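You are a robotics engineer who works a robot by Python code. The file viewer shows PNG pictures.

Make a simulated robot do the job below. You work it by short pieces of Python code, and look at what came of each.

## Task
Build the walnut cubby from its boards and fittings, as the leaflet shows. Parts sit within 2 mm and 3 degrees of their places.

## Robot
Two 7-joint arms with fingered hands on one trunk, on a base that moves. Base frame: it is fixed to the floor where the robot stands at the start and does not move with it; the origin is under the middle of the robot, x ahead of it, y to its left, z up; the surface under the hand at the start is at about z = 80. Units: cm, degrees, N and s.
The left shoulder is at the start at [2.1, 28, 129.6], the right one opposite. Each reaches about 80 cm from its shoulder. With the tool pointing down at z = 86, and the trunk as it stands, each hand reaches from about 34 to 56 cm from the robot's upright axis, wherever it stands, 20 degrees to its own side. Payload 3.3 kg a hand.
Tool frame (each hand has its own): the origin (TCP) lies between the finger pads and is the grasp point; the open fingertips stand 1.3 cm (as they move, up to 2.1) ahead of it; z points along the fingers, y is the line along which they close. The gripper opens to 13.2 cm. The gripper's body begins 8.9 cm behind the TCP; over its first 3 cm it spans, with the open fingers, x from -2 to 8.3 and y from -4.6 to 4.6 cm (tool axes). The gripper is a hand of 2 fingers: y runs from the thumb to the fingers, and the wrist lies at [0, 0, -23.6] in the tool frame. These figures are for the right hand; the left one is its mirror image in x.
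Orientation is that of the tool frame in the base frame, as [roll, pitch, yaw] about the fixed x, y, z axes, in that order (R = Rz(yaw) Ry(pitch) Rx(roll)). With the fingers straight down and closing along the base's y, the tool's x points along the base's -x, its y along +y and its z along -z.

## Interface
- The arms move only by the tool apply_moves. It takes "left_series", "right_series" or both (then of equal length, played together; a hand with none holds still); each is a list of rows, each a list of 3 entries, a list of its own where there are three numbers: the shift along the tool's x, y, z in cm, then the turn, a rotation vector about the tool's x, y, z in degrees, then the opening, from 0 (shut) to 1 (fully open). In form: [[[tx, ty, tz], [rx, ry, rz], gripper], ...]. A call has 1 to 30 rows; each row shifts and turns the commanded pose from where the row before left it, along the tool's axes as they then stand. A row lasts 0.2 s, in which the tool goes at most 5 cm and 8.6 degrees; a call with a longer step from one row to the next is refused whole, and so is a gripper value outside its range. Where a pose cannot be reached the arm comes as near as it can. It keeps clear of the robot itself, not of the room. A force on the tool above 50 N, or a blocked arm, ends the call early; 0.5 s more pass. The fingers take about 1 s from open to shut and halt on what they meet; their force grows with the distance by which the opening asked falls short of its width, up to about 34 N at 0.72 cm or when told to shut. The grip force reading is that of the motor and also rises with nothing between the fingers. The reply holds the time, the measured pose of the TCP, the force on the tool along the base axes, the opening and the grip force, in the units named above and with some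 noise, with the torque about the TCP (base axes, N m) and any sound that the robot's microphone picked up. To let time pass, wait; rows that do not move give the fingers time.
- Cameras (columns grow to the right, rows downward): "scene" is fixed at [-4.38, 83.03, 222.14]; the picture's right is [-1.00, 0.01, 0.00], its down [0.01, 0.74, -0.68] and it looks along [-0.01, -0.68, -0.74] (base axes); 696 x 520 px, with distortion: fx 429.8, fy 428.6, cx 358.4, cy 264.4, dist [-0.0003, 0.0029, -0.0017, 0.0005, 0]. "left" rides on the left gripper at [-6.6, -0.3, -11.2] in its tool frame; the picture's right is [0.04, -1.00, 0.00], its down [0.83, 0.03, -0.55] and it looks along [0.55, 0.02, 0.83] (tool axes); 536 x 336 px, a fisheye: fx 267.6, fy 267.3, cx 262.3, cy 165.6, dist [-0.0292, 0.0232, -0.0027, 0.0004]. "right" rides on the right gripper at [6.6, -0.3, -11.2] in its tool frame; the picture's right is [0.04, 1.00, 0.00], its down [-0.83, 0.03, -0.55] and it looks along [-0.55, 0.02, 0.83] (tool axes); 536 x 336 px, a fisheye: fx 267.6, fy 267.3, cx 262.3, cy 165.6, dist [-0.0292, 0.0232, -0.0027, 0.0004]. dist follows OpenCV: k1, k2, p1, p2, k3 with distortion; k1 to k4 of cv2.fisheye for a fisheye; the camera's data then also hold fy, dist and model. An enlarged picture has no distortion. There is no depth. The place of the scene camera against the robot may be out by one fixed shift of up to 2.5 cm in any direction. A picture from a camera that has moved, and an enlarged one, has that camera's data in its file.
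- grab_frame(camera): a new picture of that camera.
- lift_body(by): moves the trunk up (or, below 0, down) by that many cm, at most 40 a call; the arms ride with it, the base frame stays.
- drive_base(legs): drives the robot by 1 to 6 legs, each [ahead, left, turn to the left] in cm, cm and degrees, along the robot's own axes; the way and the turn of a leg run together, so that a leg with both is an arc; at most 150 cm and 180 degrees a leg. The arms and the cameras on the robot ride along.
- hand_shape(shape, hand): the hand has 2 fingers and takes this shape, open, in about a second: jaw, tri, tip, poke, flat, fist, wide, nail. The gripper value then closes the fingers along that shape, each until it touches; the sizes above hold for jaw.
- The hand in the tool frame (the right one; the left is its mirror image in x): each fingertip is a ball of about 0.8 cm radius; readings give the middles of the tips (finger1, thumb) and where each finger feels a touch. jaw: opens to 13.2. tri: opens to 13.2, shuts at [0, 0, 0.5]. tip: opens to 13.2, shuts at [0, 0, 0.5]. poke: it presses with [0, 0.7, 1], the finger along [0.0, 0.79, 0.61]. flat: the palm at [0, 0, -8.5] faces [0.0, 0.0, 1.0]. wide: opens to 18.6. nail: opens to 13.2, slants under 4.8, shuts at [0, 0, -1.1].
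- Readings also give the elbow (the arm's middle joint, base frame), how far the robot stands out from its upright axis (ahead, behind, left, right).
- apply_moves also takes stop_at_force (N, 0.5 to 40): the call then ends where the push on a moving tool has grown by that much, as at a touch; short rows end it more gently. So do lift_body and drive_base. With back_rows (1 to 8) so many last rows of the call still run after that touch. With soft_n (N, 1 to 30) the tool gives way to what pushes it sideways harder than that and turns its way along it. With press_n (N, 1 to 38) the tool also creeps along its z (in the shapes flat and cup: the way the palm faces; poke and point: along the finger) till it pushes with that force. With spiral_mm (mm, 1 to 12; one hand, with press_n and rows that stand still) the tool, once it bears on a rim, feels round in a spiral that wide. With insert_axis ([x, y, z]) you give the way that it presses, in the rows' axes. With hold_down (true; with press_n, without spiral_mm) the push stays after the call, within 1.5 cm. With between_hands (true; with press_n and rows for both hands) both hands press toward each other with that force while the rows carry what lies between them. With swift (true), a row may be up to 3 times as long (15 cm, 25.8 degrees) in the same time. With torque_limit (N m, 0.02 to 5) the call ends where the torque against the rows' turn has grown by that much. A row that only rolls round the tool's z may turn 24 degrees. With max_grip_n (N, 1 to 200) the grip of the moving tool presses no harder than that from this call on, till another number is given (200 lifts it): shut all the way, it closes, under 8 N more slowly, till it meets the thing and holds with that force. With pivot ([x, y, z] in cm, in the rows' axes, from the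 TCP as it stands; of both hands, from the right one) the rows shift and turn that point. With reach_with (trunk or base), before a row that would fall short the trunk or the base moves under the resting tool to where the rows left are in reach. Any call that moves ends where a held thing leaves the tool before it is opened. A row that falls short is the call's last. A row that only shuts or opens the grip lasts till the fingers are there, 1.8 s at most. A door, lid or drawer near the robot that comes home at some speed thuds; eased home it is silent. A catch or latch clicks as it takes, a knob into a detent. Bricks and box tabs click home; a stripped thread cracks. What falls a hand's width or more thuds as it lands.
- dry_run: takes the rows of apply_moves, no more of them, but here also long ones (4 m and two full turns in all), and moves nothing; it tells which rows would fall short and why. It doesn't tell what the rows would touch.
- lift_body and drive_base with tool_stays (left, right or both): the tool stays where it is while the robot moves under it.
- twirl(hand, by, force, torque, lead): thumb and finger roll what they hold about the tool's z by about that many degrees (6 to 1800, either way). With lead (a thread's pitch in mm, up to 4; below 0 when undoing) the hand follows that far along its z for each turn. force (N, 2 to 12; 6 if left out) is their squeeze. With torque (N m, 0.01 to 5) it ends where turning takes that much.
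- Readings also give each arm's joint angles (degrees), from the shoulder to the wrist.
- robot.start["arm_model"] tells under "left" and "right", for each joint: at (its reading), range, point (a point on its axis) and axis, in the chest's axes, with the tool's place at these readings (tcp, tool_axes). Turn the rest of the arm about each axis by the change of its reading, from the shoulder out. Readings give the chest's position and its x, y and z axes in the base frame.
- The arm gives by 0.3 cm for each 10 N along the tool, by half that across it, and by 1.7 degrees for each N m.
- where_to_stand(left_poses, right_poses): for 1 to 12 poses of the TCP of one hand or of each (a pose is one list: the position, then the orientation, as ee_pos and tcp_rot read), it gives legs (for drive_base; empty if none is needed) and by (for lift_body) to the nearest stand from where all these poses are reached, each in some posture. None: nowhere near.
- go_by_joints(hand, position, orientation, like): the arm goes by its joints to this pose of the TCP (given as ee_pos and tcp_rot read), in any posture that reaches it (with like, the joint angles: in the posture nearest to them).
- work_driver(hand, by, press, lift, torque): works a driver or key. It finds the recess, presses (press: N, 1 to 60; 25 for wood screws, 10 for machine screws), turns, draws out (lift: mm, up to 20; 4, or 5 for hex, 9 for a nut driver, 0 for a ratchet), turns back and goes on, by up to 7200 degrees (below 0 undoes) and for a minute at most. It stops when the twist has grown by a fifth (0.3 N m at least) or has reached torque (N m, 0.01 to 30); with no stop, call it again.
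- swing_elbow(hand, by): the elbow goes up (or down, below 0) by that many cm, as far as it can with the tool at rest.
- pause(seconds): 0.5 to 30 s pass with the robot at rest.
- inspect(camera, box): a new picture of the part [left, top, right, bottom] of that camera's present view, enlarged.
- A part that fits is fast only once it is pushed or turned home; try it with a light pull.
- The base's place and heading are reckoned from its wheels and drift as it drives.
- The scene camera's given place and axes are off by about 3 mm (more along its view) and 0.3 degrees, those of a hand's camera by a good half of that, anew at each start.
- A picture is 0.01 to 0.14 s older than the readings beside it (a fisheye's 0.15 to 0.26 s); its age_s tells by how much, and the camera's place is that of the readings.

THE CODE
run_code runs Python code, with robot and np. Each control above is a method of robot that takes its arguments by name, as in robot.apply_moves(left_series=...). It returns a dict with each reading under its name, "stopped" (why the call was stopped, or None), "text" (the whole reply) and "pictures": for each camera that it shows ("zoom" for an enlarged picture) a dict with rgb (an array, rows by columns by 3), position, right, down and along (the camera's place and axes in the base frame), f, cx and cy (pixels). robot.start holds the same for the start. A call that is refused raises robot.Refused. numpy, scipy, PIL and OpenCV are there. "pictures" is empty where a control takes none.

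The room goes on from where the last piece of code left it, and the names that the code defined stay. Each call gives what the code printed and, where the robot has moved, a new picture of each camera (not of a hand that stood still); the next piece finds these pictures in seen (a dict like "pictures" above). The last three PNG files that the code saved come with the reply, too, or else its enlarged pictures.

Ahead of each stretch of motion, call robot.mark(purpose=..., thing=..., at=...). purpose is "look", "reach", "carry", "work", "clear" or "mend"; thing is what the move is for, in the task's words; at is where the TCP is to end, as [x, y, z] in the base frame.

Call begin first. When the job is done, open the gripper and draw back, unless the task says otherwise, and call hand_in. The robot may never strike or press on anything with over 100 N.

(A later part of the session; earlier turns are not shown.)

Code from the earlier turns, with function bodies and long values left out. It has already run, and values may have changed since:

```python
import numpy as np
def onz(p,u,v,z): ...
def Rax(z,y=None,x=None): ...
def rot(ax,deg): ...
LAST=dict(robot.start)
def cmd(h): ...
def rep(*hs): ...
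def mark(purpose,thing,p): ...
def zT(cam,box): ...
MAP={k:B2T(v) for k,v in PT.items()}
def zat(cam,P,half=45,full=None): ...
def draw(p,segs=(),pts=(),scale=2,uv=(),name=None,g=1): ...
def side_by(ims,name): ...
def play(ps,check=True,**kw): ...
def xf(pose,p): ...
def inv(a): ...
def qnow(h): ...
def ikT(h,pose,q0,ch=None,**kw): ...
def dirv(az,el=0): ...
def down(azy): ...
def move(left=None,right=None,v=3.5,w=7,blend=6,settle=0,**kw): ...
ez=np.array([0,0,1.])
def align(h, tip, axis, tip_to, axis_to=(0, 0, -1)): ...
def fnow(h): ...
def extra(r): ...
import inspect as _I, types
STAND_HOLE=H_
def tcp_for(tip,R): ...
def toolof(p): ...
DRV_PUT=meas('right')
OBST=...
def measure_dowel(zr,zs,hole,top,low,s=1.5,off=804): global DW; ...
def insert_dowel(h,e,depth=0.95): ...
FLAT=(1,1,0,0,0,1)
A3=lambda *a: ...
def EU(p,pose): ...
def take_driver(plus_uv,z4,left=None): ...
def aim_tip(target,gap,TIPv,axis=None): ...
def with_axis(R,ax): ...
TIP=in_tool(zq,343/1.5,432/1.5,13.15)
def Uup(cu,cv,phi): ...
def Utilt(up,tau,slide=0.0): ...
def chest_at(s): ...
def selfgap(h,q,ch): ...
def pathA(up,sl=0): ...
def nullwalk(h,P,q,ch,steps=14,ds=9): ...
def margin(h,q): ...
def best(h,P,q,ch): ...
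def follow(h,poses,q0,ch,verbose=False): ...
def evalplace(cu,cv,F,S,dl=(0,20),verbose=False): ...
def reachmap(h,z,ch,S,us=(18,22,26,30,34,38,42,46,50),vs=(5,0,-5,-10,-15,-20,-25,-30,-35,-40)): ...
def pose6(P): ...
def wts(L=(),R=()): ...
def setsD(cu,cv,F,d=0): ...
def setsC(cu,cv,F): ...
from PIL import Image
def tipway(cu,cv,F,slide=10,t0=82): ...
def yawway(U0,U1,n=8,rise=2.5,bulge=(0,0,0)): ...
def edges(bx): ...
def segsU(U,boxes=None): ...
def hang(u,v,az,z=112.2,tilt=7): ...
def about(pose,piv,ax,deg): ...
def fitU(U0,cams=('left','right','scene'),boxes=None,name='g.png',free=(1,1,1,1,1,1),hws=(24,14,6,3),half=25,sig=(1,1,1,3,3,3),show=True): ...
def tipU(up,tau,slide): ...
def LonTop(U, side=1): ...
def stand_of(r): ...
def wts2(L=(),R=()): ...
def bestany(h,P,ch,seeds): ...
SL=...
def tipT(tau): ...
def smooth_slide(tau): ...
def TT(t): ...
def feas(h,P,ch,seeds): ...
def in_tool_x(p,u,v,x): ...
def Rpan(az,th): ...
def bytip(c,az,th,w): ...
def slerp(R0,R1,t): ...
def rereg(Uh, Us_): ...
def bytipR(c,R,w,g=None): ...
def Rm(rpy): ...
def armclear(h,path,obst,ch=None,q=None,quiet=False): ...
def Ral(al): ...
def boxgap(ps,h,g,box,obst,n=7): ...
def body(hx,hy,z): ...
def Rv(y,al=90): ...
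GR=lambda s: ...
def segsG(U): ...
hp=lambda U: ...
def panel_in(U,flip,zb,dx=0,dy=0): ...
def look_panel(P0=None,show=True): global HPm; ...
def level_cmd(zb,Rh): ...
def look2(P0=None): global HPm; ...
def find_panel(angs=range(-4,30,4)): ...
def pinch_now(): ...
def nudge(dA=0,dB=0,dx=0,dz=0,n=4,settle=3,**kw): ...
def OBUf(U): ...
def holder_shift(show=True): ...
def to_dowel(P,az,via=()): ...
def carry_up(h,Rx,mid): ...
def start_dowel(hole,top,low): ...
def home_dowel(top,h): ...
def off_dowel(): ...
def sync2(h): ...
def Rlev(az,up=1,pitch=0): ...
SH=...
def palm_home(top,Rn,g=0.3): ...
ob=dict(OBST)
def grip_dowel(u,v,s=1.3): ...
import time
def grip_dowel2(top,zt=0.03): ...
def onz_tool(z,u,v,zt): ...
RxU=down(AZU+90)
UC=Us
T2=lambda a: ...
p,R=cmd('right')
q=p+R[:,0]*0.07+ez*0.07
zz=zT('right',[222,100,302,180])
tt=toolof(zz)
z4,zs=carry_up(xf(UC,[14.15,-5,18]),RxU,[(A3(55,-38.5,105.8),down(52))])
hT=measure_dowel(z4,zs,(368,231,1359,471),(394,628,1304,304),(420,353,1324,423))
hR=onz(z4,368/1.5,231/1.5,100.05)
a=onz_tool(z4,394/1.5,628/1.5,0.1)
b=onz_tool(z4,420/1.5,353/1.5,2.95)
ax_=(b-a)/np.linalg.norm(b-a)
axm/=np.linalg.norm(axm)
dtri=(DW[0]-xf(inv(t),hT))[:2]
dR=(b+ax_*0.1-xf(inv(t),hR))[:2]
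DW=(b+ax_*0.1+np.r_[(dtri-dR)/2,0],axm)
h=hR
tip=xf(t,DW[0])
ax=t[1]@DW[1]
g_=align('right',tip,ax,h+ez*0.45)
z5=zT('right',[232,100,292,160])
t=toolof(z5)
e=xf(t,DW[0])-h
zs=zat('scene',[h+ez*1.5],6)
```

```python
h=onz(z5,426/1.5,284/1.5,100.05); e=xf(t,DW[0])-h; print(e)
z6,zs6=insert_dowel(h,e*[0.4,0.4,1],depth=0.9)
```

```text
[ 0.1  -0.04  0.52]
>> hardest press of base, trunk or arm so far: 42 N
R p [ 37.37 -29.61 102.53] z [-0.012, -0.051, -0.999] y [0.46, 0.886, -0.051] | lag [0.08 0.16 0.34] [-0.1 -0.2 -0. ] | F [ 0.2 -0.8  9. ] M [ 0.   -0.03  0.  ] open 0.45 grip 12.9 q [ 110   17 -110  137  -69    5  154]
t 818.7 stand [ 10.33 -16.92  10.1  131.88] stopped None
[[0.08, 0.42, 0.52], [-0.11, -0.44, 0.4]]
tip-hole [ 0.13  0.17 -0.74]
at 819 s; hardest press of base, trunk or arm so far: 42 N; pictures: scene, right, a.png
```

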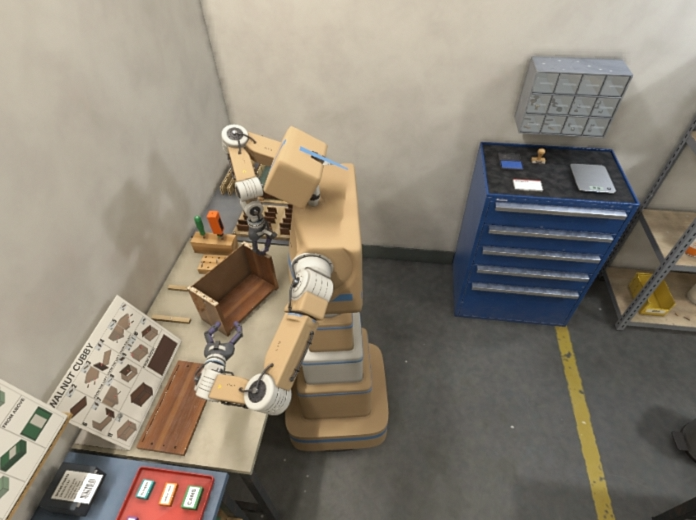

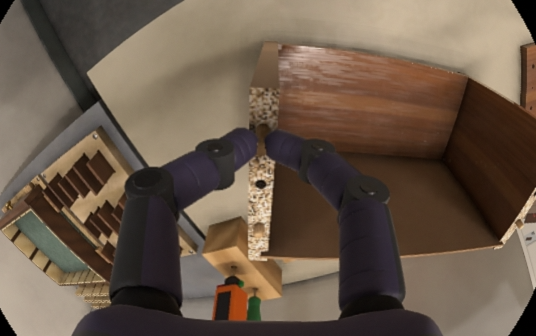

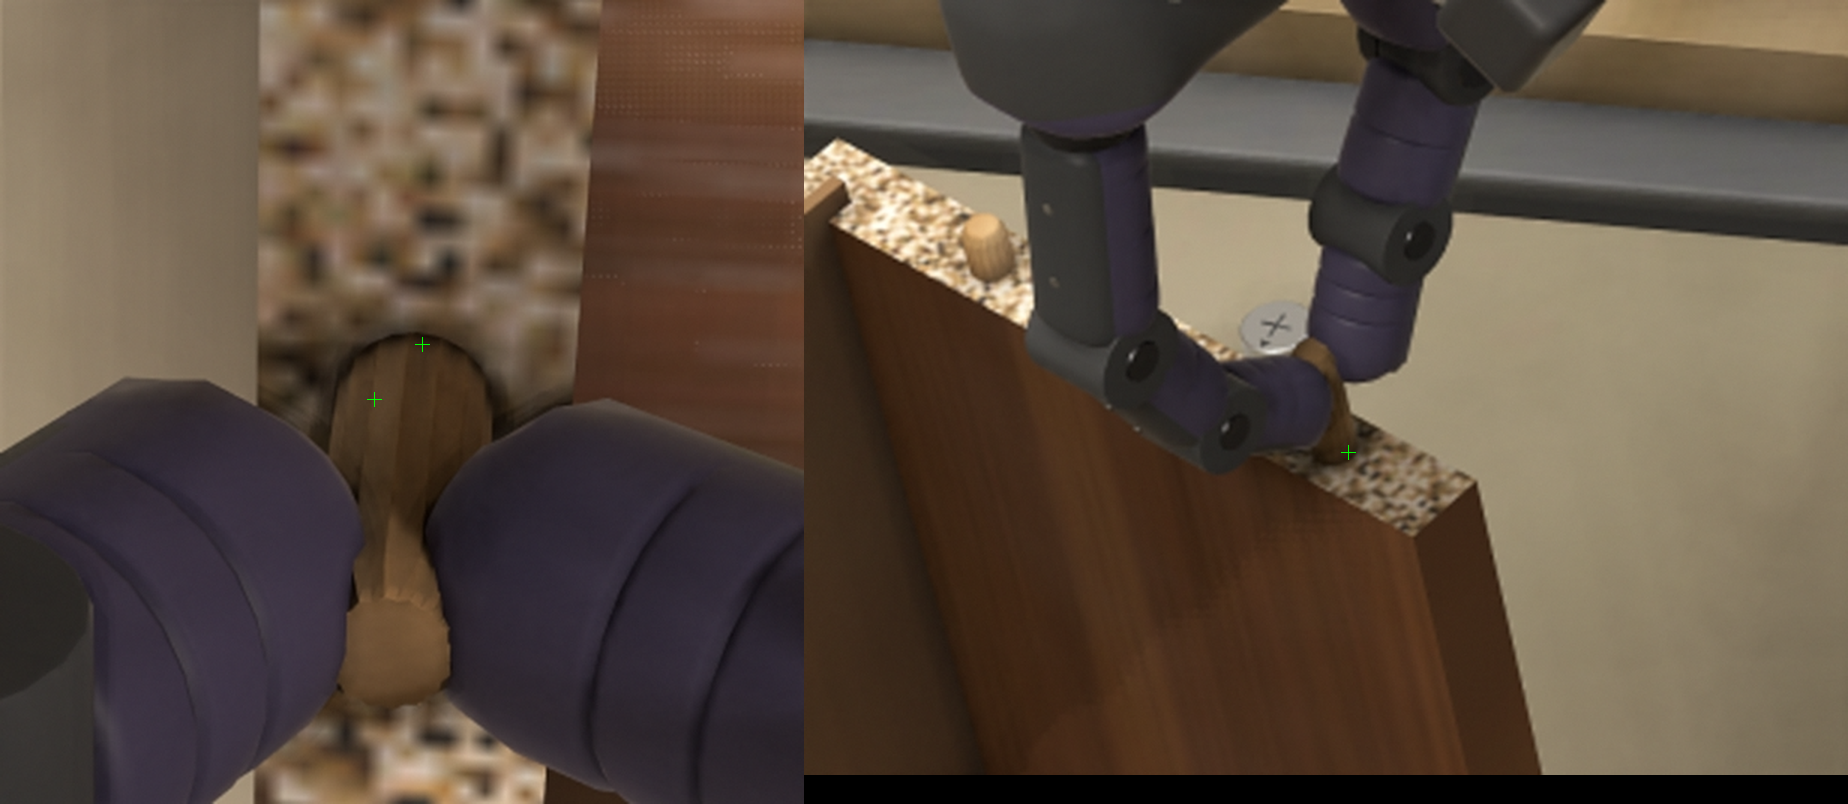

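```python
t=toolof(z6); top=xf(t,onz_tool(z6,394/1.5,652/1.5,-0.1)); print(top)
mark('work','dowel',np.r_[top[:2],91.9])
p,R=cmd('right'); play({'right':[(p+ez*0.25,R,0.3)]*3},check=False)
palm_home(top,RxU); rep('right')
```

```text
[ 37.44 -29.61 102.47]
>> hardest press of base, trunk or arm so far: 42 N
right {}
right arm {}
>> hardest press of base, trunk or arm so far: 42 N
>> hardest press of base, trunk or arm so far: 42 N
>> stopped in row 6 (right hand): the force on the tool changed by as much as was asked; the commanded pose now lies on the row's line, as far along as the tool got
  touch: palm level 2.36 [ 0.13 -0.06] [0.2  0.03 2.5 ]
>> hardest press of base, trunk or arm so far: 42 N
  palm level 0.90 [0.2  0.09] F [ 1.21 -1.55 40.2 ]
>> hardest press of base, trunk or arm so far: 42 N
  palm level 0.76 [0.26 0.05] F [-0.37 -1.76 41.2 ]
>> hardest press of base, trunk or arm so far: 42 N
  palm level 0.70 [0.18 0.02] F [ 1.19 -2.16 42.9 ]
>> hardest press of base, trunk or arm so far: 42 N
  palm level 0.59 [0.23 0.11] F [ 0.42 -0.15 45.8 ]
R p [ 37.54 -29.62  91.57] z [0.003, 0.006, -1.0] y [0.457, 0.889, 0.007] | lag [0.04 0.1  1.28] [ 0.4 -0.2  0.2] | F [ 0.4 -0.1 45.8] M [0.05 0.05 0.03] open 4.07 grip 0.0 q [  92   18 -120  127  -64  -17  142]
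t 827.7 stand [ 10.33 -16.92  10.1  131.8 ] stopped None
at 828 s; hardest press of base, trunk or arm so far: 42 N; pictures: scene, right
```

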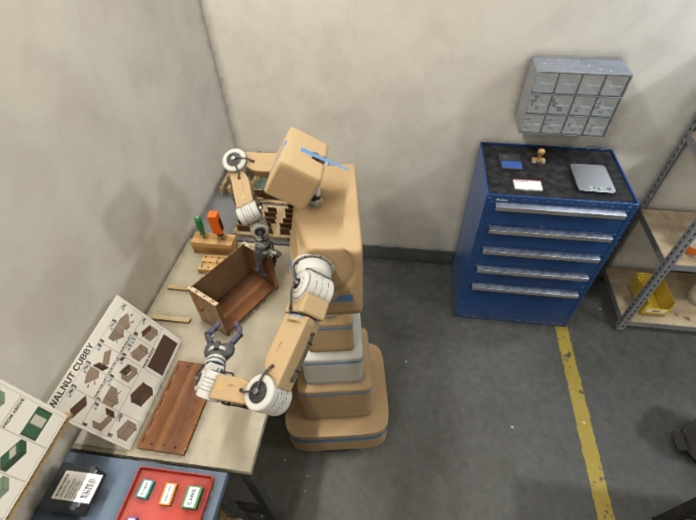

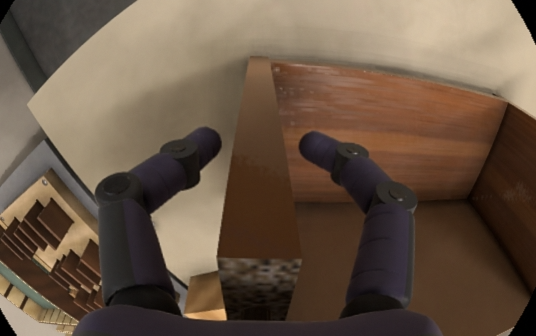

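```python
via=off_dowel(); move(right=via,blend=2); rep('right')
Us,pics=fitU(UC,['scene'],free=FLAT,show=False); UC=Us; ob.update(OBUf(UC)); AZU=np.degrees(np.arctan2(UC[1][1,1],UC[1][0,1])); RxU=down(AZU+90); print(UC[0],AZU)
DT=[xf(UC,[x,y,18.95]) for x in(-14.15,14.15) for y in(-5,3)]
zl=zat('left',DT[2:],14); zs=zat('scene',DT[2:],8)
side_by([draw(zl,scale=1.4,pts=DT+[d-ez*0.95 for d in DT]),draw(zs,scale=1.4,pts=DT+[d-ez*0.95 for d in DT])],'a.png')
print({k:np.round(v,2) for k,v in MAP.items() if k.startswith('T_')})
```

```text
>> hardest press of base, trunk or arm so far: 42 N
R p [ 37.36 -29.51 106.31] z [-0.002, 0.001, -1.0] y [0.459, 0.889, 0.0] | lag [-0.18  0.11 -0.19] [0.  0.1 0.1] | F [-0.4 -0.3 -0.6] M [0.01 0.01 0.  ] open 3.7 grip 0.1 q [ 116   22 -104  141  -69   12  156]
t 829.6 stand [ 10.33 -16.92  10.1  131.65] stopped None
fit: d [-0.   -0.    0.    0.    0.    0.02] inliers 245/248
[ 48.51 -19.49  82.05] -27.371966983468294
{'T_h1': array([50.65, 12.29, 81.58]), 'T_hm': array([54.65, 12.19, 81.58]), 'T_h2': array([58.66, 12.09, 81.58]), 'T_h3': array([51.33, 40.65, 81.58]), 'T_hn': array([55.35, 40.55, 81.58]), 'T_h4': array([59.35, 40.46, 81.58]), 'T_c1': array([47.1 , 10.52, 81.58]), 'T_c2': array([62.97, 10.22, 81.58]), 'T_c3': array([63.8 , 42.2 , 81.58]), 'T_c4': array([47.7 , 42.46, 81.58])}
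at 830 s; hardest press of base, trunk or arm so far: 42 N; pictures: scene, right, a.png
```

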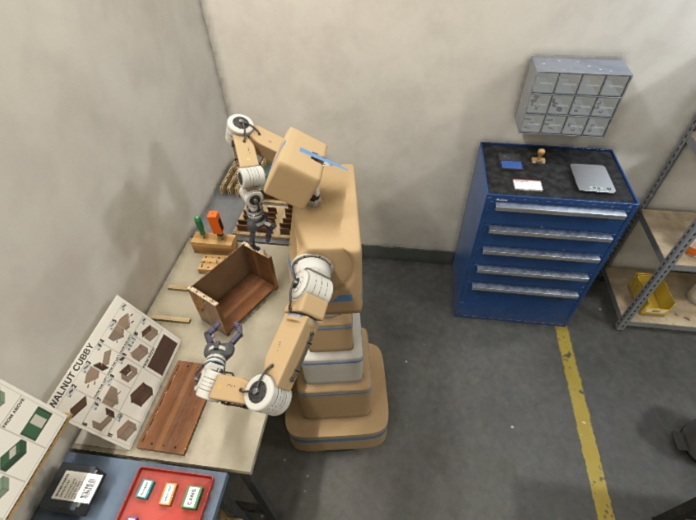

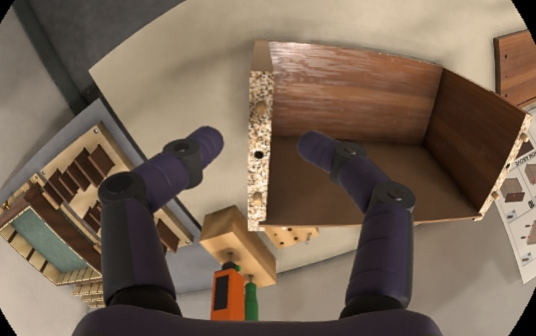

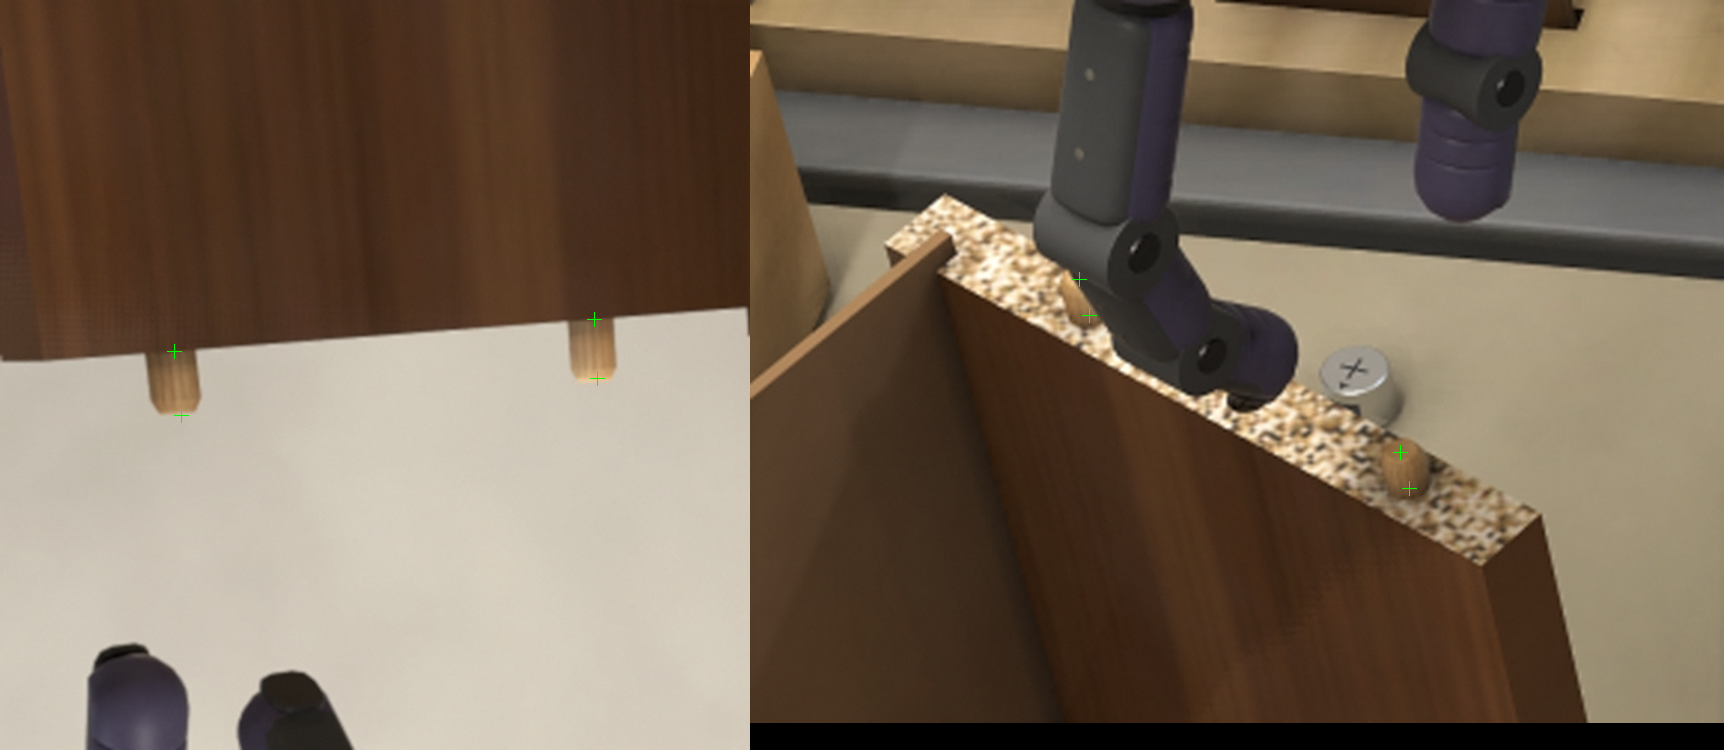

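```python
za=zT('scene',[110,340,250,480]); zb=zT('scene',[60,290,190,450])
side_by([draw(za,scale=1.3,pts=[MAP[k] for k in MAP if k.startswith('T_')]),draw(zb,scale=1.5)],'a.png')
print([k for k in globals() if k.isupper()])
print(OBST.keys())
```

```text
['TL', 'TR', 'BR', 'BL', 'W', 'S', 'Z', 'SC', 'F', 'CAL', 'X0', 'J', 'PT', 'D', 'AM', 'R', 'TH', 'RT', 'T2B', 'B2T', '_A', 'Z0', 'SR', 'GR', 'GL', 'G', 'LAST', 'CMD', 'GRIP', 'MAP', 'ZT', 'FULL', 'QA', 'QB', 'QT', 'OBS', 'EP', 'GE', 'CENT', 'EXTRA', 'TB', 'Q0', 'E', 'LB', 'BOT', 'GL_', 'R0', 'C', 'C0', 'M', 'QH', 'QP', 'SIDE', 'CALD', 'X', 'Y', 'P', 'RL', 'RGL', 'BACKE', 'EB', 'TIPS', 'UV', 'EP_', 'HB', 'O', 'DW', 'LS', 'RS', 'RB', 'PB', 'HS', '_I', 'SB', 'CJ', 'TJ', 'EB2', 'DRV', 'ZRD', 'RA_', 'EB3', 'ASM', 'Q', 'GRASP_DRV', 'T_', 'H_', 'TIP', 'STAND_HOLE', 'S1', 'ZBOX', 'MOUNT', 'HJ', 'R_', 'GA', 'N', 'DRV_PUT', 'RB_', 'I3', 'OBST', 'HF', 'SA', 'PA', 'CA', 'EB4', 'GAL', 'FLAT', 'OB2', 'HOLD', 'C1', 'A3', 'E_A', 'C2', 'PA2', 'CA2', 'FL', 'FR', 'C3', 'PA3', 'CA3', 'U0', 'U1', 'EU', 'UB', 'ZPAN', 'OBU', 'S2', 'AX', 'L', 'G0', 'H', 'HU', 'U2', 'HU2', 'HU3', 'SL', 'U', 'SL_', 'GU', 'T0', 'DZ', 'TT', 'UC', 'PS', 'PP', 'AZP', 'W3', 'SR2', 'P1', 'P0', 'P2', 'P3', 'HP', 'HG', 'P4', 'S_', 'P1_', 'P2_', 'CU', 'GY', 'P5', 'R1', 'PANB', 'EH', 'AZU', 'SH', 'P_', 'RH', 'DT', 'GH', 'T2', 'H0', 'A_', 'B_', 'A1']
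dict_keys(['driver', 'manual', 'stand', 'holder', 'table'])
at 830 s; hardest press of base, trunk or arm so far: 42 N; pictures: a.png
```

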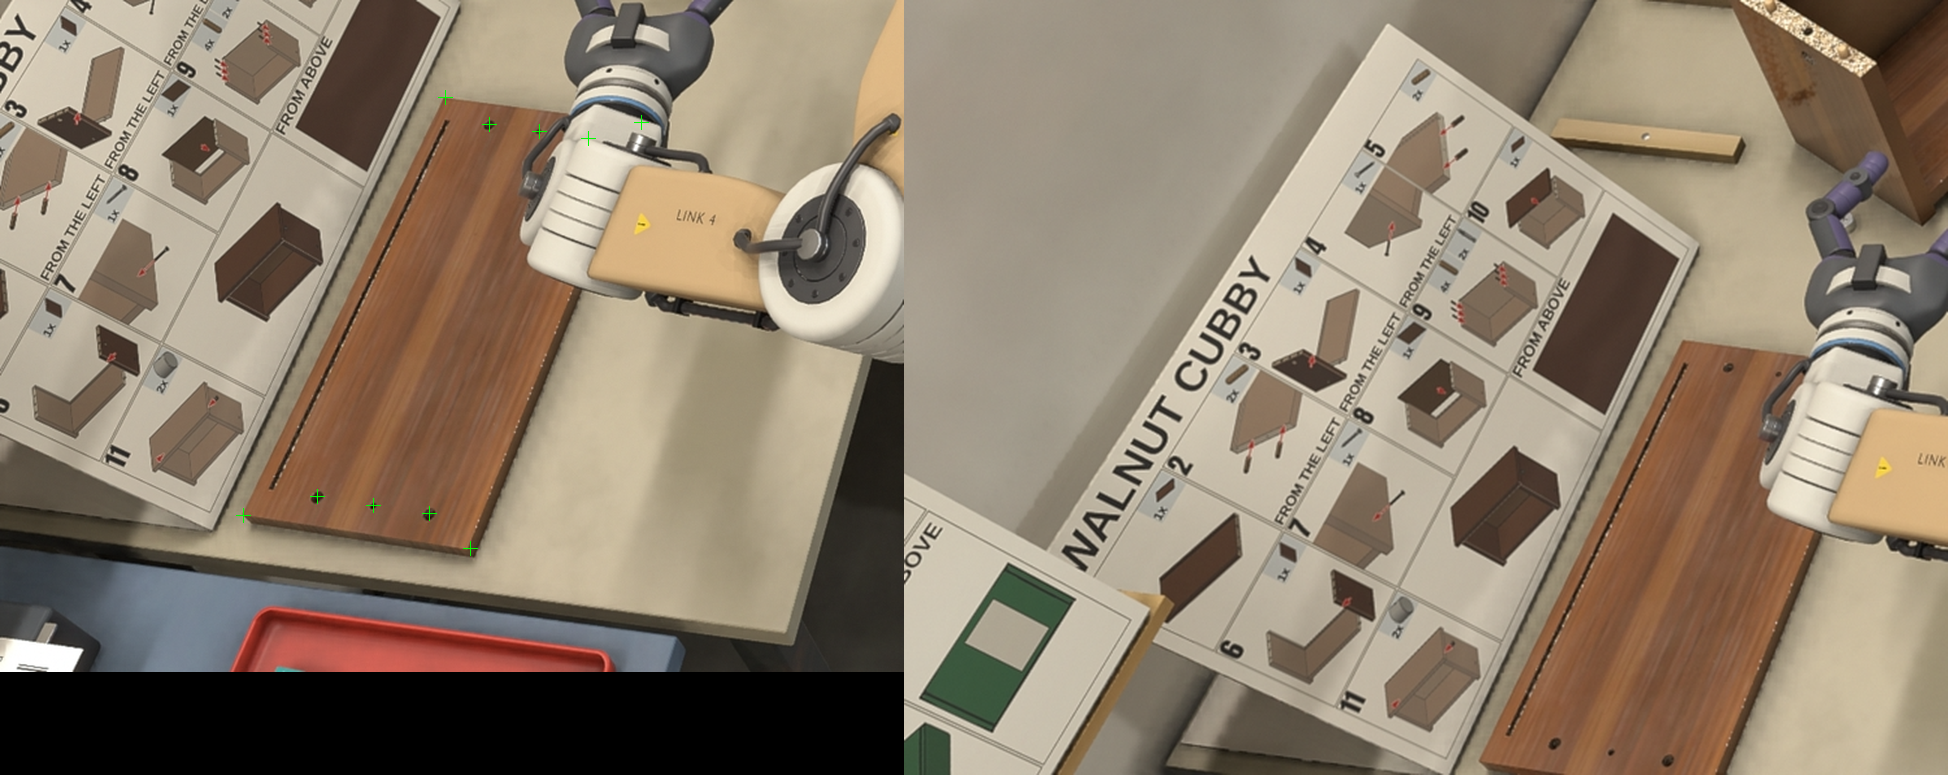

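```python
ims=[]
for bx in([140,338,168,366],[150,319,178,347],[124,405,158,439]):
    zz=zT('scene',bx); ims.append(draw(zz,scale=1.2).rotate(-60,resample=Image.BICUBIC))
side_by(ims,'a.png')
```

```text
at 830 s; hardest press of base, trunk or arm so far: 42 N; pictures: none, as the robot has not moved
```

```python
side_by([i.resize((640,640)) for i in ims],'a.png'); print([i.size for i in ims])
```

```text
[(835, 620), (835, 620), (835, 620)]
at 830 s; hardest press of base, trunk or arm so far: 42 N; pictures: a.png
```

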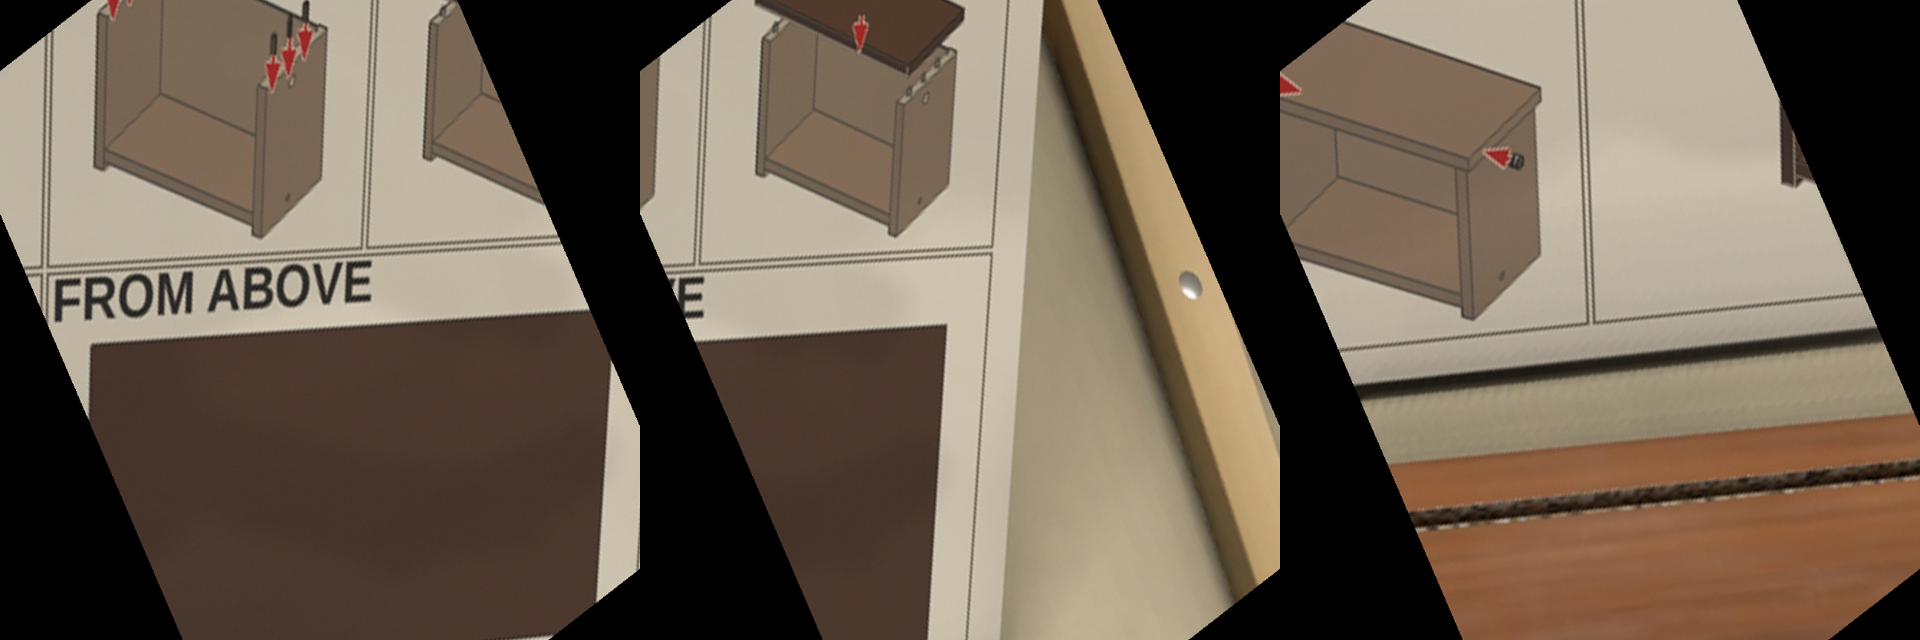

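```python
rep('left'); print(robot.start['arm_model']['left']['range']); print(SL,SH)
```

```text
L p [ 40.09   6.87 103.44] z [0.145, -0.975, -0.168] y [-0.989, -0.145, -0.014] | lag [ 0.08 -0.06 -0.02] [-0.1  0.  -0.2] | F [0.5 0.3 0.8] M [-0.    0.01  0.02] open 4.25 grip 0.1 q [ 42  62 -67  94 -34  51 -57]
t 829.6 stand [ 10.33 -16.92  10.1  131.65] stopped None
[[-66.0, 170.0], [-23.0, 147.0], [-147.0, 147.0], [2.0, 144.0], [-84.0, 84.0], [-115.0, 115.0], [-172.0, 172.0]]
[[20, 0, -20, 100, 60, -25, -16], [0, 10, 0, 110, 40, 0, 60], [30, 17, -44, 104, 70, -36, -9], [-10, 10, 10, 110, -40, 0, -60], [0, 10, 0, 110, 0, 0, 100], [0, 10, 0, 110, 0, 0, -100]] [[-9, 20, -10, 78, 46, 5, 120], [30, 20, -40, 100, 60, -25, 60], [73, 80, -109, 102, 8, 69, 150], [40, 30, -60, 110, 30, -30, 150], [60, 40, -80, 120, 0, 0, -150]]
at 830 s; hardest press of base, trunk or arm so far: 42 N; pictures: none, as the robot has not moved
```

```python
import itertools
def leanR(az,lam): return rot([0,1,0],-lam)@down(az)
print(leanR(270,25)[:,2])
for st in [(10.5,-12,15,137),(10.3,-10,8,137),(10.3,-14,10,132)]:
    ch=chest_at(st); print(st)
    for side in(1,-1):
        P=LonTop(UC,side); res=set()
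        for q in SL+SH+[qnow('left')]:
            x,e,m_,g=best('left',P,np.array(q,float),ch)
            if e<0.3: res.add((tuple((np.round(x/5)*5).astype(int).tolist()),round(m_),round(g)))
        print('  side',side,sorted(res,key=lambda t:-t[1])[:3])
```

```text
[ 0.42  0.   -0.91]
(10.5, -12, 15, 137)
  side 1 [((20, -5, -95, 70, 50, -5, 25), 18, 2), ((15, -5, -95, 70, 50, 0, 25), 18, 2), ((20, -5, -95, 70, 50, -5, 25), 17, 2)]
  side -1 [((20, -5, -95, 70, 50, -5, -155), 17, 2), ((15, -5, -95, 70, 50, 0, -155), 16, 2), ((15, -5, -95, 70, 50, 0, -155), 15, 2)]
(10.3, -10, 8, 137)
  side 1 [((20, -5, -100, 65, 60, -5, 25), 16, 2), ((15, -5, -95, 65, 55, -5, 25), 16, 2), ((20, -5, -100, 65, 60, -10, 25), 16, 2)]
  side -1 [((20, -5, -100, 65, 60, -5, -155), 16, 2), ((20, -5, -95, 65, 55, -5, -155), 16, 2), ((20, -5, -100, 65, 60, -10, -155), 16, 2)]
(10.3, -14, 10, 132)
  side 1 [((5, 0, -75, 90, 35, -5, 5), 25, 2), ((5, 0, -70, 90, 35, -5, 0), 24, 2), ((5, 0, -75, 90, 35, -5, 5), 24, 2)]
  side -1 [((20, 5, -95, 90, 55, -15, -165), 9, 1), ((20, 5, -95, 90, 55, -15, -165), 8, 2), ((20, 5, -95, 90, 55, -15, -165), 7, 2)]
at 830 s; hardest press of base, trunk or arm so far: 42 N; pictures: none, as the robot has not moved
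```

```python
t0=time.time()
def seqS(az,lam,side):
    Rp=leanR(az,lam); Rl=Rax([1,0,0],y=ez*side)
    way=[(A3(57.4,26.3,83),Rp),(A3(43,26.3,83),Rp),(A3(28.3,26.3,83),Rp)]
    for k in(0.33,0.66): way.append((A3(28.3-13*k,26.3,86-3*k),slerp(Rp,Rl,k)))
    way+=[(A3(15,26.3,80.8),Rl),(A3(23.6,26.3,80.8),Rl),(A3(26,22,92),Rl),(A3(30,15,106),Rl)]
    return way
q0=qnow('left')
for st in [(-4,-15,0,125),(-4,-8,0,125),(0,-10,10,122),(-6,-5,0,120),(2,-8,20,122)]:
    ch=chest_at(st)
    for az,side in [(270,1),(270,-1),(90,1),(90,-1)]:
        way=seqS(az,25,side); q=q0
        Rs=cmd('left')[1]
        for k in(0.33,0.66): q=ikT('left',(A3(30,15,98)*(1-k)+way[0][0]*k,slerp(Rs,way[0][1],k)),q,ch,iters=25)[0]
        w,qe=follow('left',way,q,ch); print(st,az,side,w,np.round(qe).astype(int))
print(time.time()-t0)
```

```text
(-4, -15, 0, 125) 270 1 [24.2  0.  -1.2] [  79  -23  147  144   32 -115 -166]
(-4, -15, 0, 125) 270 -1 [74.5  0.  -1.2] [ 170  125  129  144  -84 -115  -18]
(-4, -15, 0, 125) 90 1 [38.6  0.   5.8] [  52   51 -109  144  -61 -115 -172]
(-4, -15, 0, 125) 90 -1 [4.7 0.  8.1] [ -40   29  -21  144   35  -12 -172]
(-4, -8, 0, 125) 270 1 [22.9  0.   0.5] [  82  -23  147  144   50 -115 -172]
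(-4, -8, 0, 125) 270 -1 [10.2  0.   0.4] [ -35   13  -37  144   38  -11 -172]
(-4, -8, 0, 125) 90 1 [32.6  0.  -5. ] [  73   18 -117  144  -13 -115 -172]
(-4, -8, 0, 125) 90 -1 [10.2  0.   0.4] [ -35   13  -37  144   38  -11 -172]
(0, -10, 10, 122) 270 1 [35.2  0.  -0.5] [  95  -23  147  144   31 -115 -171]
(0, -10, 10, 122) 270 -1 [12.3  0.  -0.7] [ -30   18  -43  144   39  -18 -172]
(0, -10, 10, 122) 90 1 [34.1  0.  -4.7] [  66   25 -114  144  -35 -115 -172]
(0, -10, 10, 122) 90 -1 [12.3  0.  -0.7] [ -30   18  -43  144   39  -18 -172]
(-6, -5, 0, 120) 270 1 [57.5  0.  -0.7] [ 105  -23  147  144   48 -115 -172]
(-6, -5, 0, 120) 270 -1 [57.2  0.  -2.1] [  43   35  -75  144  -65 -115  -46]
(-6, -5, 0, 120) 90 1 [107.1   0.   -5. ] [170  55  90 144  24  15  -7]
(-6, -5, 0, 120) 90 -1 [17.7  0.  -4.9] [ -32   -9  -39  144   33  -20 -172]
(2, -8, 20, 122) 270 1 [27.4  0.  -1.3] [ 100  -23  147  144   27 -115 -171]
(2, -8, 20, 122) 270 -1 [11.2  0.  -3. ] [ -21   17  -50  144   36  -24 -172]
(2, -8, 20, 122) 90 1 [108.8   0.    7.6] [ 170   -9    5    2  -84    5 -172]
(2, -8, 20, 122) 90 -1 [109.8   0.    7.6] [ 170   15   30    2  -84    5 -172]
13.357528448104858
at 830 s; hardest press of base, trunk or arm so far: 42 N; pictures: none, as the robot has not moved
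```

```python
def sols(h,P,ch,seeds,n=2):
    res={}
    for q in seeds:
        x,e,m_,g=best(h,P,np.array(q,float),ch)
        if e<0.3: res[tuple((np.round(x/25)).astype(int).tolist())]=(np.round(x).astype(int).tolist(),round(m_),round(g))
    return sorted(res.values(),key=lambda t:-min(t[1],4*t[2]))[:n]
SDL=[[-30,15,-30,110,30,-15,-150],[-30,15,-30,110,30,-15,30],[-30,15,-30,110,30,-15,150],[0,30,-60,100,0,40,0],[0,30,-60,100,0,40,-150]]
for st in [(-4,-15,0,128),(-8,-8,0,128),(-15,-5,0,125),(-4,-8,15,128),(0,-14,20,128),(-2,-20,10,125)]:
    ch=chest_at(st); print(st)
    for side in(1,-1):
        for u_ in(15,23.6): print('   side',side,u_,sols('left',(A3(u_,26.3,80.8),Rax([1,0,0],y=ez*side)),ch,SDL))
```

```text
(-4, -15, 0, 128)
   side 1 15 [([-35, 7, 33, 61, -48, 58, -18], 30, 11), ([-36, 19, -18, 59, 54, 57, 53], 30, 15)]
   side 1 23.6 [([-29, 23, -19, 65, 42, 47, 44], 37, 17), ([-31, 19, -8, 69, 26, 49, 32], 35, 16)]
   side -1 15 [([-36, 19, -18, 59, 54, 57, -126], 30, 15), ([-32, 7, 40, 55, -63, 56, 151], 21, 12)]
   side -1 23.6 [([-28, 24, -22, 64, 47, 46, -133], 37, 17), ([-20, 3, 48, 57, -64, 40, 151], 20, 11)]
(-8, -8, 0, 128)
   side 1 15 [([-34, 17, -25, 70, 48, 48, 38], 32, 14), ([-37, 13, -15, 73, 32, 51, 28], 29, 12)]
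   side 1 23.6 [([-24, 19, -27, 70, 42, 39, 35], 42, 15), ([-26, 16, -18, 72, 31, 41, 27], 39, 14)]
   side -1 15 [([-34, 17, -27, 69, 51, 48, -140], 32, 14), ([-32, -5, 36, 69, -52, 47, 154], 18, 6)]
   side -1 23.6 [([-22, 20, -33, 68, 49, 37, -141], 31, 15), ([-21, -6, 37, 68, -48, 37, 156], 16, 6)]
(-15, -5, 0, 125)
   side 1 15 [([-29, 21, -32, 83, 47, 32, 29], 37, 15)]
   side 1 23.6 [([-17, 19, -30, 78, 39, 26, 28], 42, 15)]
   side -1 15 [([-25, 24, -42, 80, 57, 29, -145], 27, 16), ([-29, -12, 33, 83, -42, 34, 161], 11, 3)]
   side -1 23.6 [([-11, 25, -46, 74, 54, 20, -142], 30, 17), ([-16, -12, 35, 77, -41, 25, 158], 11, 4)]
(-4, -8, 15, 128)
   side 1 15 [([-26, 25, -38, 71, 43, 45, 35], 40, 17), ([-27, 24, -35, 72, 40, 45, 33], 39, 17)]
   side 1 23.6 [([-14, 23, -39, 68, 37, 37, 33], 46, 16), ([-14, 23, -41, 68, 39, 37, 34], 45, 17)]
   side -1 15 [([-24, 26, -42, 69, 49, 43, -141], 31, 17), ([-25, -1, 31, 65, -61, 39, 148], 22, 9)]
   side -1 23.6 [([-10, 25, -51, 65, 50, 33, -138], 34, 17), ([-9, 25, -53, 64, 51, 32, -137], 33, 17)]
(0, -14, 20, 128)
   side 1 15 [([-23, 31, -37, 65, 43, 50, 44], 41, 20)]
   side 1 23.6 [([-13, 28, -35, 65, 30, 43, 36], 51, 19)]
   side -1 15 [([-23, 31, -37, 65, 44, 50, -135], 37, 20), ([-23, 31, -38, 64, 44, 50, -135], 37, 20)]
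   side -1 23.6 [([-8, 30, -50, 61, 47, 39, -132], 37, 19), ([-10, 6, 31, 53, -63, 33, 150], 21, 12)]
(-2, -20, 10, 125)
   side 1 15 [([-33, 15, 32, 69, -47, 51, -8], 33, 15), ([-34, 34, -23, 69, 47, 50, 53], 32, 22)]
   side 1 23.6 [([-23, 35, -26, 70, 39, 41, 47], 43, 22), ([-24, 35, -25, 71, 37, 41, 46], 42, 22)]
   side -1 15 [([-33, 35, -26, 67, 52, 49, -124], 32, 22), ([-26, 12, 46, 60, -71, 42, 155], 13, 15)]
   side -1 23.6 [([-22, 36, -29, 70, 42, 40, -131], 41, 22), ([-14, 8, 49, 60, -69, 29, 156], 15, 13)]
at 830 s; hardest press of base, trunk or arm so far: 42 N; pictures: none, as the robot has not moved
```

```python
print(TIP,STAND_HOLE,DRV_PUT if 'DRV_PUT' in globals() else None)
b1=(MAP['n_b1']+[-0.07,0.02,0]); a1=MAP['n_b1']-MAP['n_b1f']; a1/=np.linalg.norm(a1)
b2=(MAP['n_b2']+[-0.1,0.02,0]); a2=MAP['n_b2']-MAP['n_b2f']; a2/=np.linalg.norm(a2)
def drv(tip,az,ax=(0,0,1)):
    R=Rax(-np.array(ax,float),y=dirv(az)); return (tcp_for(tip,R),R)
SDR=[[90,20,-125,70,-60,20,60],[110,25,-110,120,-70,10,100],[20,30,-30,90,40,-30,20],[60,60,-70,100,-10,30,40],[0,100,10,120,-60,30,60]]
def evalR(st,poses):
    ch=chest_at(st); out=[]
    for k,P in poses.items():
        s_=sols('right',P,ch,SDR,1); out.append('%s:%s'%(k,'%d/%d(q4 %d)'%(s_[0][1],s_[0][2],s_[0][0][3]) if s_ else 'NO'))
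    print(st,' '.join(out))
for c in [(34.2,10),(36,12)]:
    poses={'grasp':(A3(65.2,-49.3,94),down(90)),'b1':drv(b1,90,a1),'b2':drv(b2,90,a2),'over':drv(A3(50,-20,107),90),'near':drv(A3(c[0]-0.5,c[1]-14.15,85),110),'far':drv(A3(c[0]-0.5,c[1]+14.15,85),130)}
    print(c)
    for st in [(10.3,2,18,130),(10.3,0,22,132),(10.3,2,25,134),(10.3,-3,18,133)]: evalR(st,poses)
```

```text
[ 0.22 -0.27 13.15] [ 65.37 -49.25  87.02] (array([ 65.23, -49.53,  93.88]), array([[-1., -0.,  0.],
       [-0.,  1.,  0.],
       [-0.,  0., -1.]]))
(34.2, 10)
(10.3, 2, 18, 130) grasp:7/27(q4 18) b1:26/30(q4 109) b2:25/32(q4 69) over:10/18(q4 117) near:6/2(q4 138) far:NO
(10.3, 0, 22, 132) grasp:20/31(q4 40) b1:28/29(q4 113) b2:26/34(q4 76) over:11/18(q4 124) near:7/2(q4 136) far:NO
(10.3, 2, 25, 134) grasp:22/31(q4 35) b1:32/31(q4 112) b2:28/34(q4 75) over:14/19(q4 130) near:4/0(q4 140) far:NO
(10.3, -3, 18, 133) grasp:21/28(q4 40) b1:20/27(q4 108) b2:30/32(q4 76) over:15/16(q4 118) near:18/3(q4 124) far:NO
(36, 12)
(10.3, 2, 18, 130) grasp:7/27(q4 18) b1:26/30(q4 109) b2:25/32(q4 69) over:10/18(q4 117) near:13/4(q4 131) far:NO
(10.3, 0, 22, 132) grasp:20/31(q4 40) b1:28/29(q4 113) b2:26/34(q4 76) over:11/18(q4 124) near:15/4(q4 129) far:NO
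(10.3, 2, 25, 134) grasp:22/31(q4 35) b1:32/31(q4 112) b2:28/34(q4 75) over:14/19(q4 130) near:10/3(q4 134) far:NO
(10.3, -3, 18, 133) grasp:21/28(q4 40) b1:20/27(q4 108) b2:30/32(q4 76) over:15/16(q4 118) near:19/6(q4 118) far:NO
at 830 s; hardest press of base, trunk or arm so far: 42 N; pictures: none, as the robot has not moved
```

```python
pA=xf(UC,[14.15,-1,20.45]); pB=xf(UC,[-14.15,-1,20.45]); print(pA,pB)
poses={'grasp':(A3(65.2,-49.3,94),down(90)),'b1':drv(b1,90,a1),'b2':drv(b2,90,a2),'A':drv(pA+ez*4.2,70),'A0':drv(pA+ez*2.5,70),'B':drv(pB+ez*4.2,100),'B0':drv(pB+ez*2.5,100)}
for st in [(10.3,-8,5,132),(10.3,-10,8,132),(10.3,-10,8,128),(10.3,-6,8,130),(10.3,-12,10,128),(10.3,-14,10,132),(10.3,-4,12,130)]:
    evalR(st,poses); print('      L',sols('left',LonTop(UC,-1),chest_at(st),[[20,-5,-95,70,50,-5,-155],[0,0,-60,90,30,-5,-160]],1))
```

```text
[ 41.11 -31.6  102.5 ] [ 54.13  -6.47 102.5 ]
(10.3, -8, 5, 132) grasp:25/21(q4 27) b1:22/23(q4 92) b2:30/24(q4 58) A:17/13(q4 127) A0:15/13(q4 129) B:2/4(q4 58) B0:2/4(q4 60)
      L [([17, -7, -92, 79, 58, -12, -167], 5, 1)]
(10.3, -10, 8, 132) grasp:24/21(q4 29) b1:22/23(q4 96) b2:31/25(q4 66) A:14/11(q4 130) A0:12/11(q4 132) B:2/4(q4 58) B0:3/5(q4 61)
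      L [([19, -4, -94, 82, 56, -13, -166], 6, 1)]
(10.3, -10, 8, 128) grasp:15/22(q4 30) b1:21/22(q4 99) b2:27/25(q4 69) A:12/11(q4 125) A0:14/11(q4 127) B:0/4(q4 51) B0:1/4(q4 55)
      L [([43, -10, -124, 85, 82, -40, -155], 2, 0)]
(10.3, -6, 8, 130) grasp:24/23(q4 26) b1:20/25(q4 98) b2:28/26(q4 65) A:11/13(q4 129) A0:13/13(q4 131) B:9/5(q4 62) B0:10/6(q4 66)
      L [([16, -12, -90, 77, 54, -13, -170], 2, 0)]
(10.3, -12, 10, 128) grasp:17/23(q4 45) b1:20/22(q4 102) b2:28/26(q4 74) A:13/10(q4 126) A0:15/10(q4 129) B:NO B0:NO
      L [([45, -7, -125, 89, 81, -39, -154], 3, 0)]
(10.3, -14, 10, 132) grasp:19/23(q4 42) b1:22/22(q4 98) b2:32/25(q4 72) A:14/10(q4 130) A0:13/10(q4 131) B:NO B0:NO
      L [([19, 3, -93, 89, 53, -13, -165], 7, 2)]
(10.3, -4, 12, 130) grasp:13/24(q4 21) b1:19/26(q4 103) b2:28/29(q4 70) A:10/15(q4 134) A0:8/15(q4 136) B:16/8(q4 73) B0:18/9(q4 75)
      L [([17, -17, -93, 69, 51, -12, -166], 6, -1)]
at 830 s; hardest press of base, trunk or arm so far: 42 N; pictures: none, as the robot has not moved
```

```python
def reachmap(st,us,vs,z=85,az=120):
    ch=chest_at(st); print(st,'   v:',vs)
    for u_ in us:
        row=[]
        for v_ in vs:
            s_=sols('right',drv(A3(u_,v_,z),az),ch,[[90,20,-125,70,-60,20,60],[80,-10,-100,90,-70,0,60],[20,0,-30,90,40,-30,20]],1); row.append('%3d/%-3d'%(s_[0][1],s_[0][2]) if s_ else '   -   ')
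        print('  u',u_,' '.join(row))
reachmap((10.3,0,22,132),[28,36,44,52,58],[-4,2,8,14,20,26])
reachmap((10.0,3,32,132),[28,36,44,52,58],[-4,2,8,14,20,26])
evalR((10.0,3,32,132),{k:poses[k] for k in('grasp','b1','b2')})
```

```text
(10.3, 0, 22, 132)    v: [-4, 2, 8, 14, 20, 26]
  u 28   1/-4    5/-1    4/1      -       -       -   
  u 36  11/4    21/6    13/8     5/10     -       -   
  u 44  24/11   24/13   18/12    8/11     -       -   
  u 52  23/17   23/16   20/13    4/10     -       -   
  u 58  21/19   23/16   15/12    4/10     -       -   
(10.0, 3, 32, 132)    v: [-4, 2, 8, 14, 20, 26]
  u 28    -      1/-4    5/-1    8/3     1/6      -   
  u 36    -      8/3    22/6    18/9    10/11     -   
  u 44   7/8    18/10   24/13   23/13   15/12     -   
  u 52  20/16   21/17   22/17   22/15   15/12    2/10 
  u 58  20/22   21/21   22/18   21/15   12/12     -   
(10.0, 3, 32, 132) grasp:20/34(q4 42) b1:28/34(q4 116) b2:44/35(q4 83)
at 830 s; hardest press of base, trunk or arm so far: 42 N; pictures: none, as the robot has not moved
```

```python
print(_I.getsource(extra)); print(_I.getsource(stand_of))
print(LAST.get('turned'))
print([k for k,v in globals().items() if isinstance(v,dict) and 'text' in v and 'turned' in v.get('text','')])
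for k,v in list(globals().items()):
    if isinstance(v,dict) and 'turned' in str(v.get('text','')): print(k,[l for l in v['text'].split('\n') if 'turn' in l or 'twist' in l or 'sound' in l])
for side in(1,-1):
    print(side,wts2(L=[LonTop(UC,side)],R=list(poses.values())))
    print(side,'L only',wts2(L=[LonTop(UC,side)]))
print('R only',wts2(R=list(poses.values())))
```

```text
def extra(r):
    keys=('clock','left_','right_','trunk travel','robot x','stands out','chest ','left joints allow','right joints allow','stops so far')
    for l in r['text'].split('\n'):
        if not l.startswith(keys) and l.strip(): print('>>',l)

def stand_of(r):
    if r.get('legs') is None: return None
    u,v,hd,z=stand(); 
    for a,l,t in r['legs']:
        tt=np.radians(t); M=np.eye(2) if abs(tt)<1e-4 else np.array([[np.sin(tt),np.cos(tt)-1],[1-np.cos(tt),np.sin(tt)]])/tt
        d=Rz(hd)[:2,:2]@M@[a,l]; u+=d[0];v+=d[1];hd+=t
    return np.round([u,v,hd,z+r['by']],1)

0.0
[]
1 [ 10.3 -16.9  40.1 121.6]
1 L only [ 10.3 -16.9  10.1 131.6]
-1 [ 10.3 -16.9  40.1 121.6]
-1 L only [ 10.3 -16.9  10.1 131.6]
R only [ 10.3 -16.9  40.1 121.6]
at 830 s; hardest press of base, trunk or arm so far: 42 N; pictures: scene
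```

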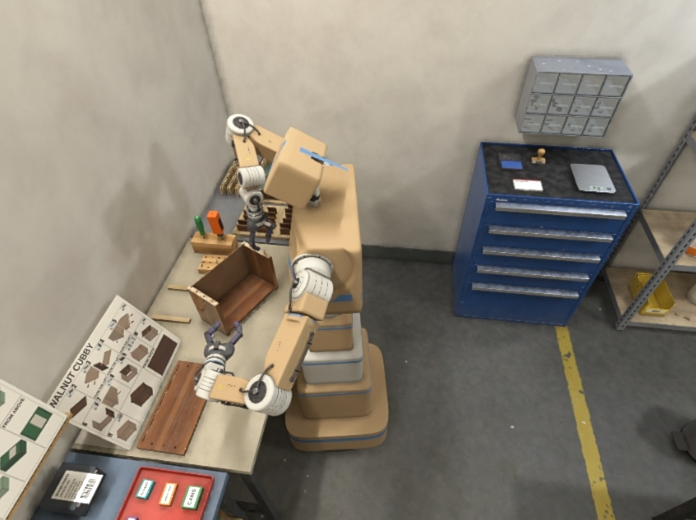

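```python
t0=time.time()
SDR2=[[90,20,-125,70,-60,20,60],[135,25,-110,120,-70,40,100],[20,30,-30,90,40,-30,20]]
def score(h,P,ch,seeds):
    s_=sols(h,P,ch,seeds,1); return (s_[0][1],s_[0][2]) if s_ else (-9,-9)
rows=[]
for st in [(10,v_,hd,cz) for v_ in(-14,-8,-2) for hd in(12,20,30) for cz in(124,131)]:
    ch=chest_at(st); r_=[score('right',poses[k],ch,SDR2) for k in('grasp','b2','A0','B')]+[score('left',LonTop(UC,1),ch,[[20,-5,-95,70,50,-5,25],[0,0,-60,90,30,-5,10]])]
    print(st,r_)
print(time.time()-t0)
```

```text
(10, -14, 12, 124) [(14, 24), (26, 26), (13, 10), (-9, -9), (20, -1)]
(10, -14, 12, 131) [(20, 24), (31, 26), (12, 10), (-9, -9), (22, 2)]
(10, -14, 20, 124) [(14, 29), (21, 29), (8, 9), (-9, -9), (22, -1)]
(10, -14, 20, 131) [(20, 29), (28, 30), (3, 9), (11, 6), (19, 2)]
(10, -14, 30, 124) [(29, 31), (32, 31), (0, 10), (9, 8), (17, -1)]
(10, -14, 30, 131) [(16, 33), (25, 32), (-9, -9), (18, 11), (7, 1)]
(10, -8, 12, 124) [(11, 25), (24, 28), (5, 12), (-9, -9), (13, -2)]
(10, -8, 12, 131) [(17, 24), (29, 28), (8, 12), (11, 6), (14, 1)]
(10, -8, 20, 124) [(11, 30), (19, 32), (-9, -9), (10, 7), (10, -3)]
(10, -8, 20, 131) [(18, 30), (27, 32), (-9, -9), (17, 10), (10, 0)]
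(10, -8, 30, 124) [(30, 32), (35, 33), (2, 14), (12, 12), (3, -4)]
(10, -8, 30, 131) [(18, 32), (41, 34), (-9, -9), (17, 14), (6, -2)]
(10, -2, 12, 124) [(-9, -9), (20, 29), (-9, -9), (10, 7), (0, -4)]
(10, -2, 12, 131) [(0, 24), (27, 29), (4, 16), (18, 9), (0, -2)]
(10, -2, 20, 124) [(9, 30), (17, 33), (-9, -9), (12, 11), (-9, -9)]
(10, -2, 20, 131) [(19, 30), (26, 33), (-9, -9), (18, 13), (-9, -9)]
(10, -2, 30, 124) [(33, 33), (35, 33), (3, 19), (12, 15), (-9, -9)]
(10, -2, 30, 131) [(17, 33), (42, 34), (-9, -9), (16, 16), (-9, -9)]
10.579904556274414
at 830 s; hardest press of base, trunk or arm so far: 42 N; pictures: none, as the robot has not moved
```

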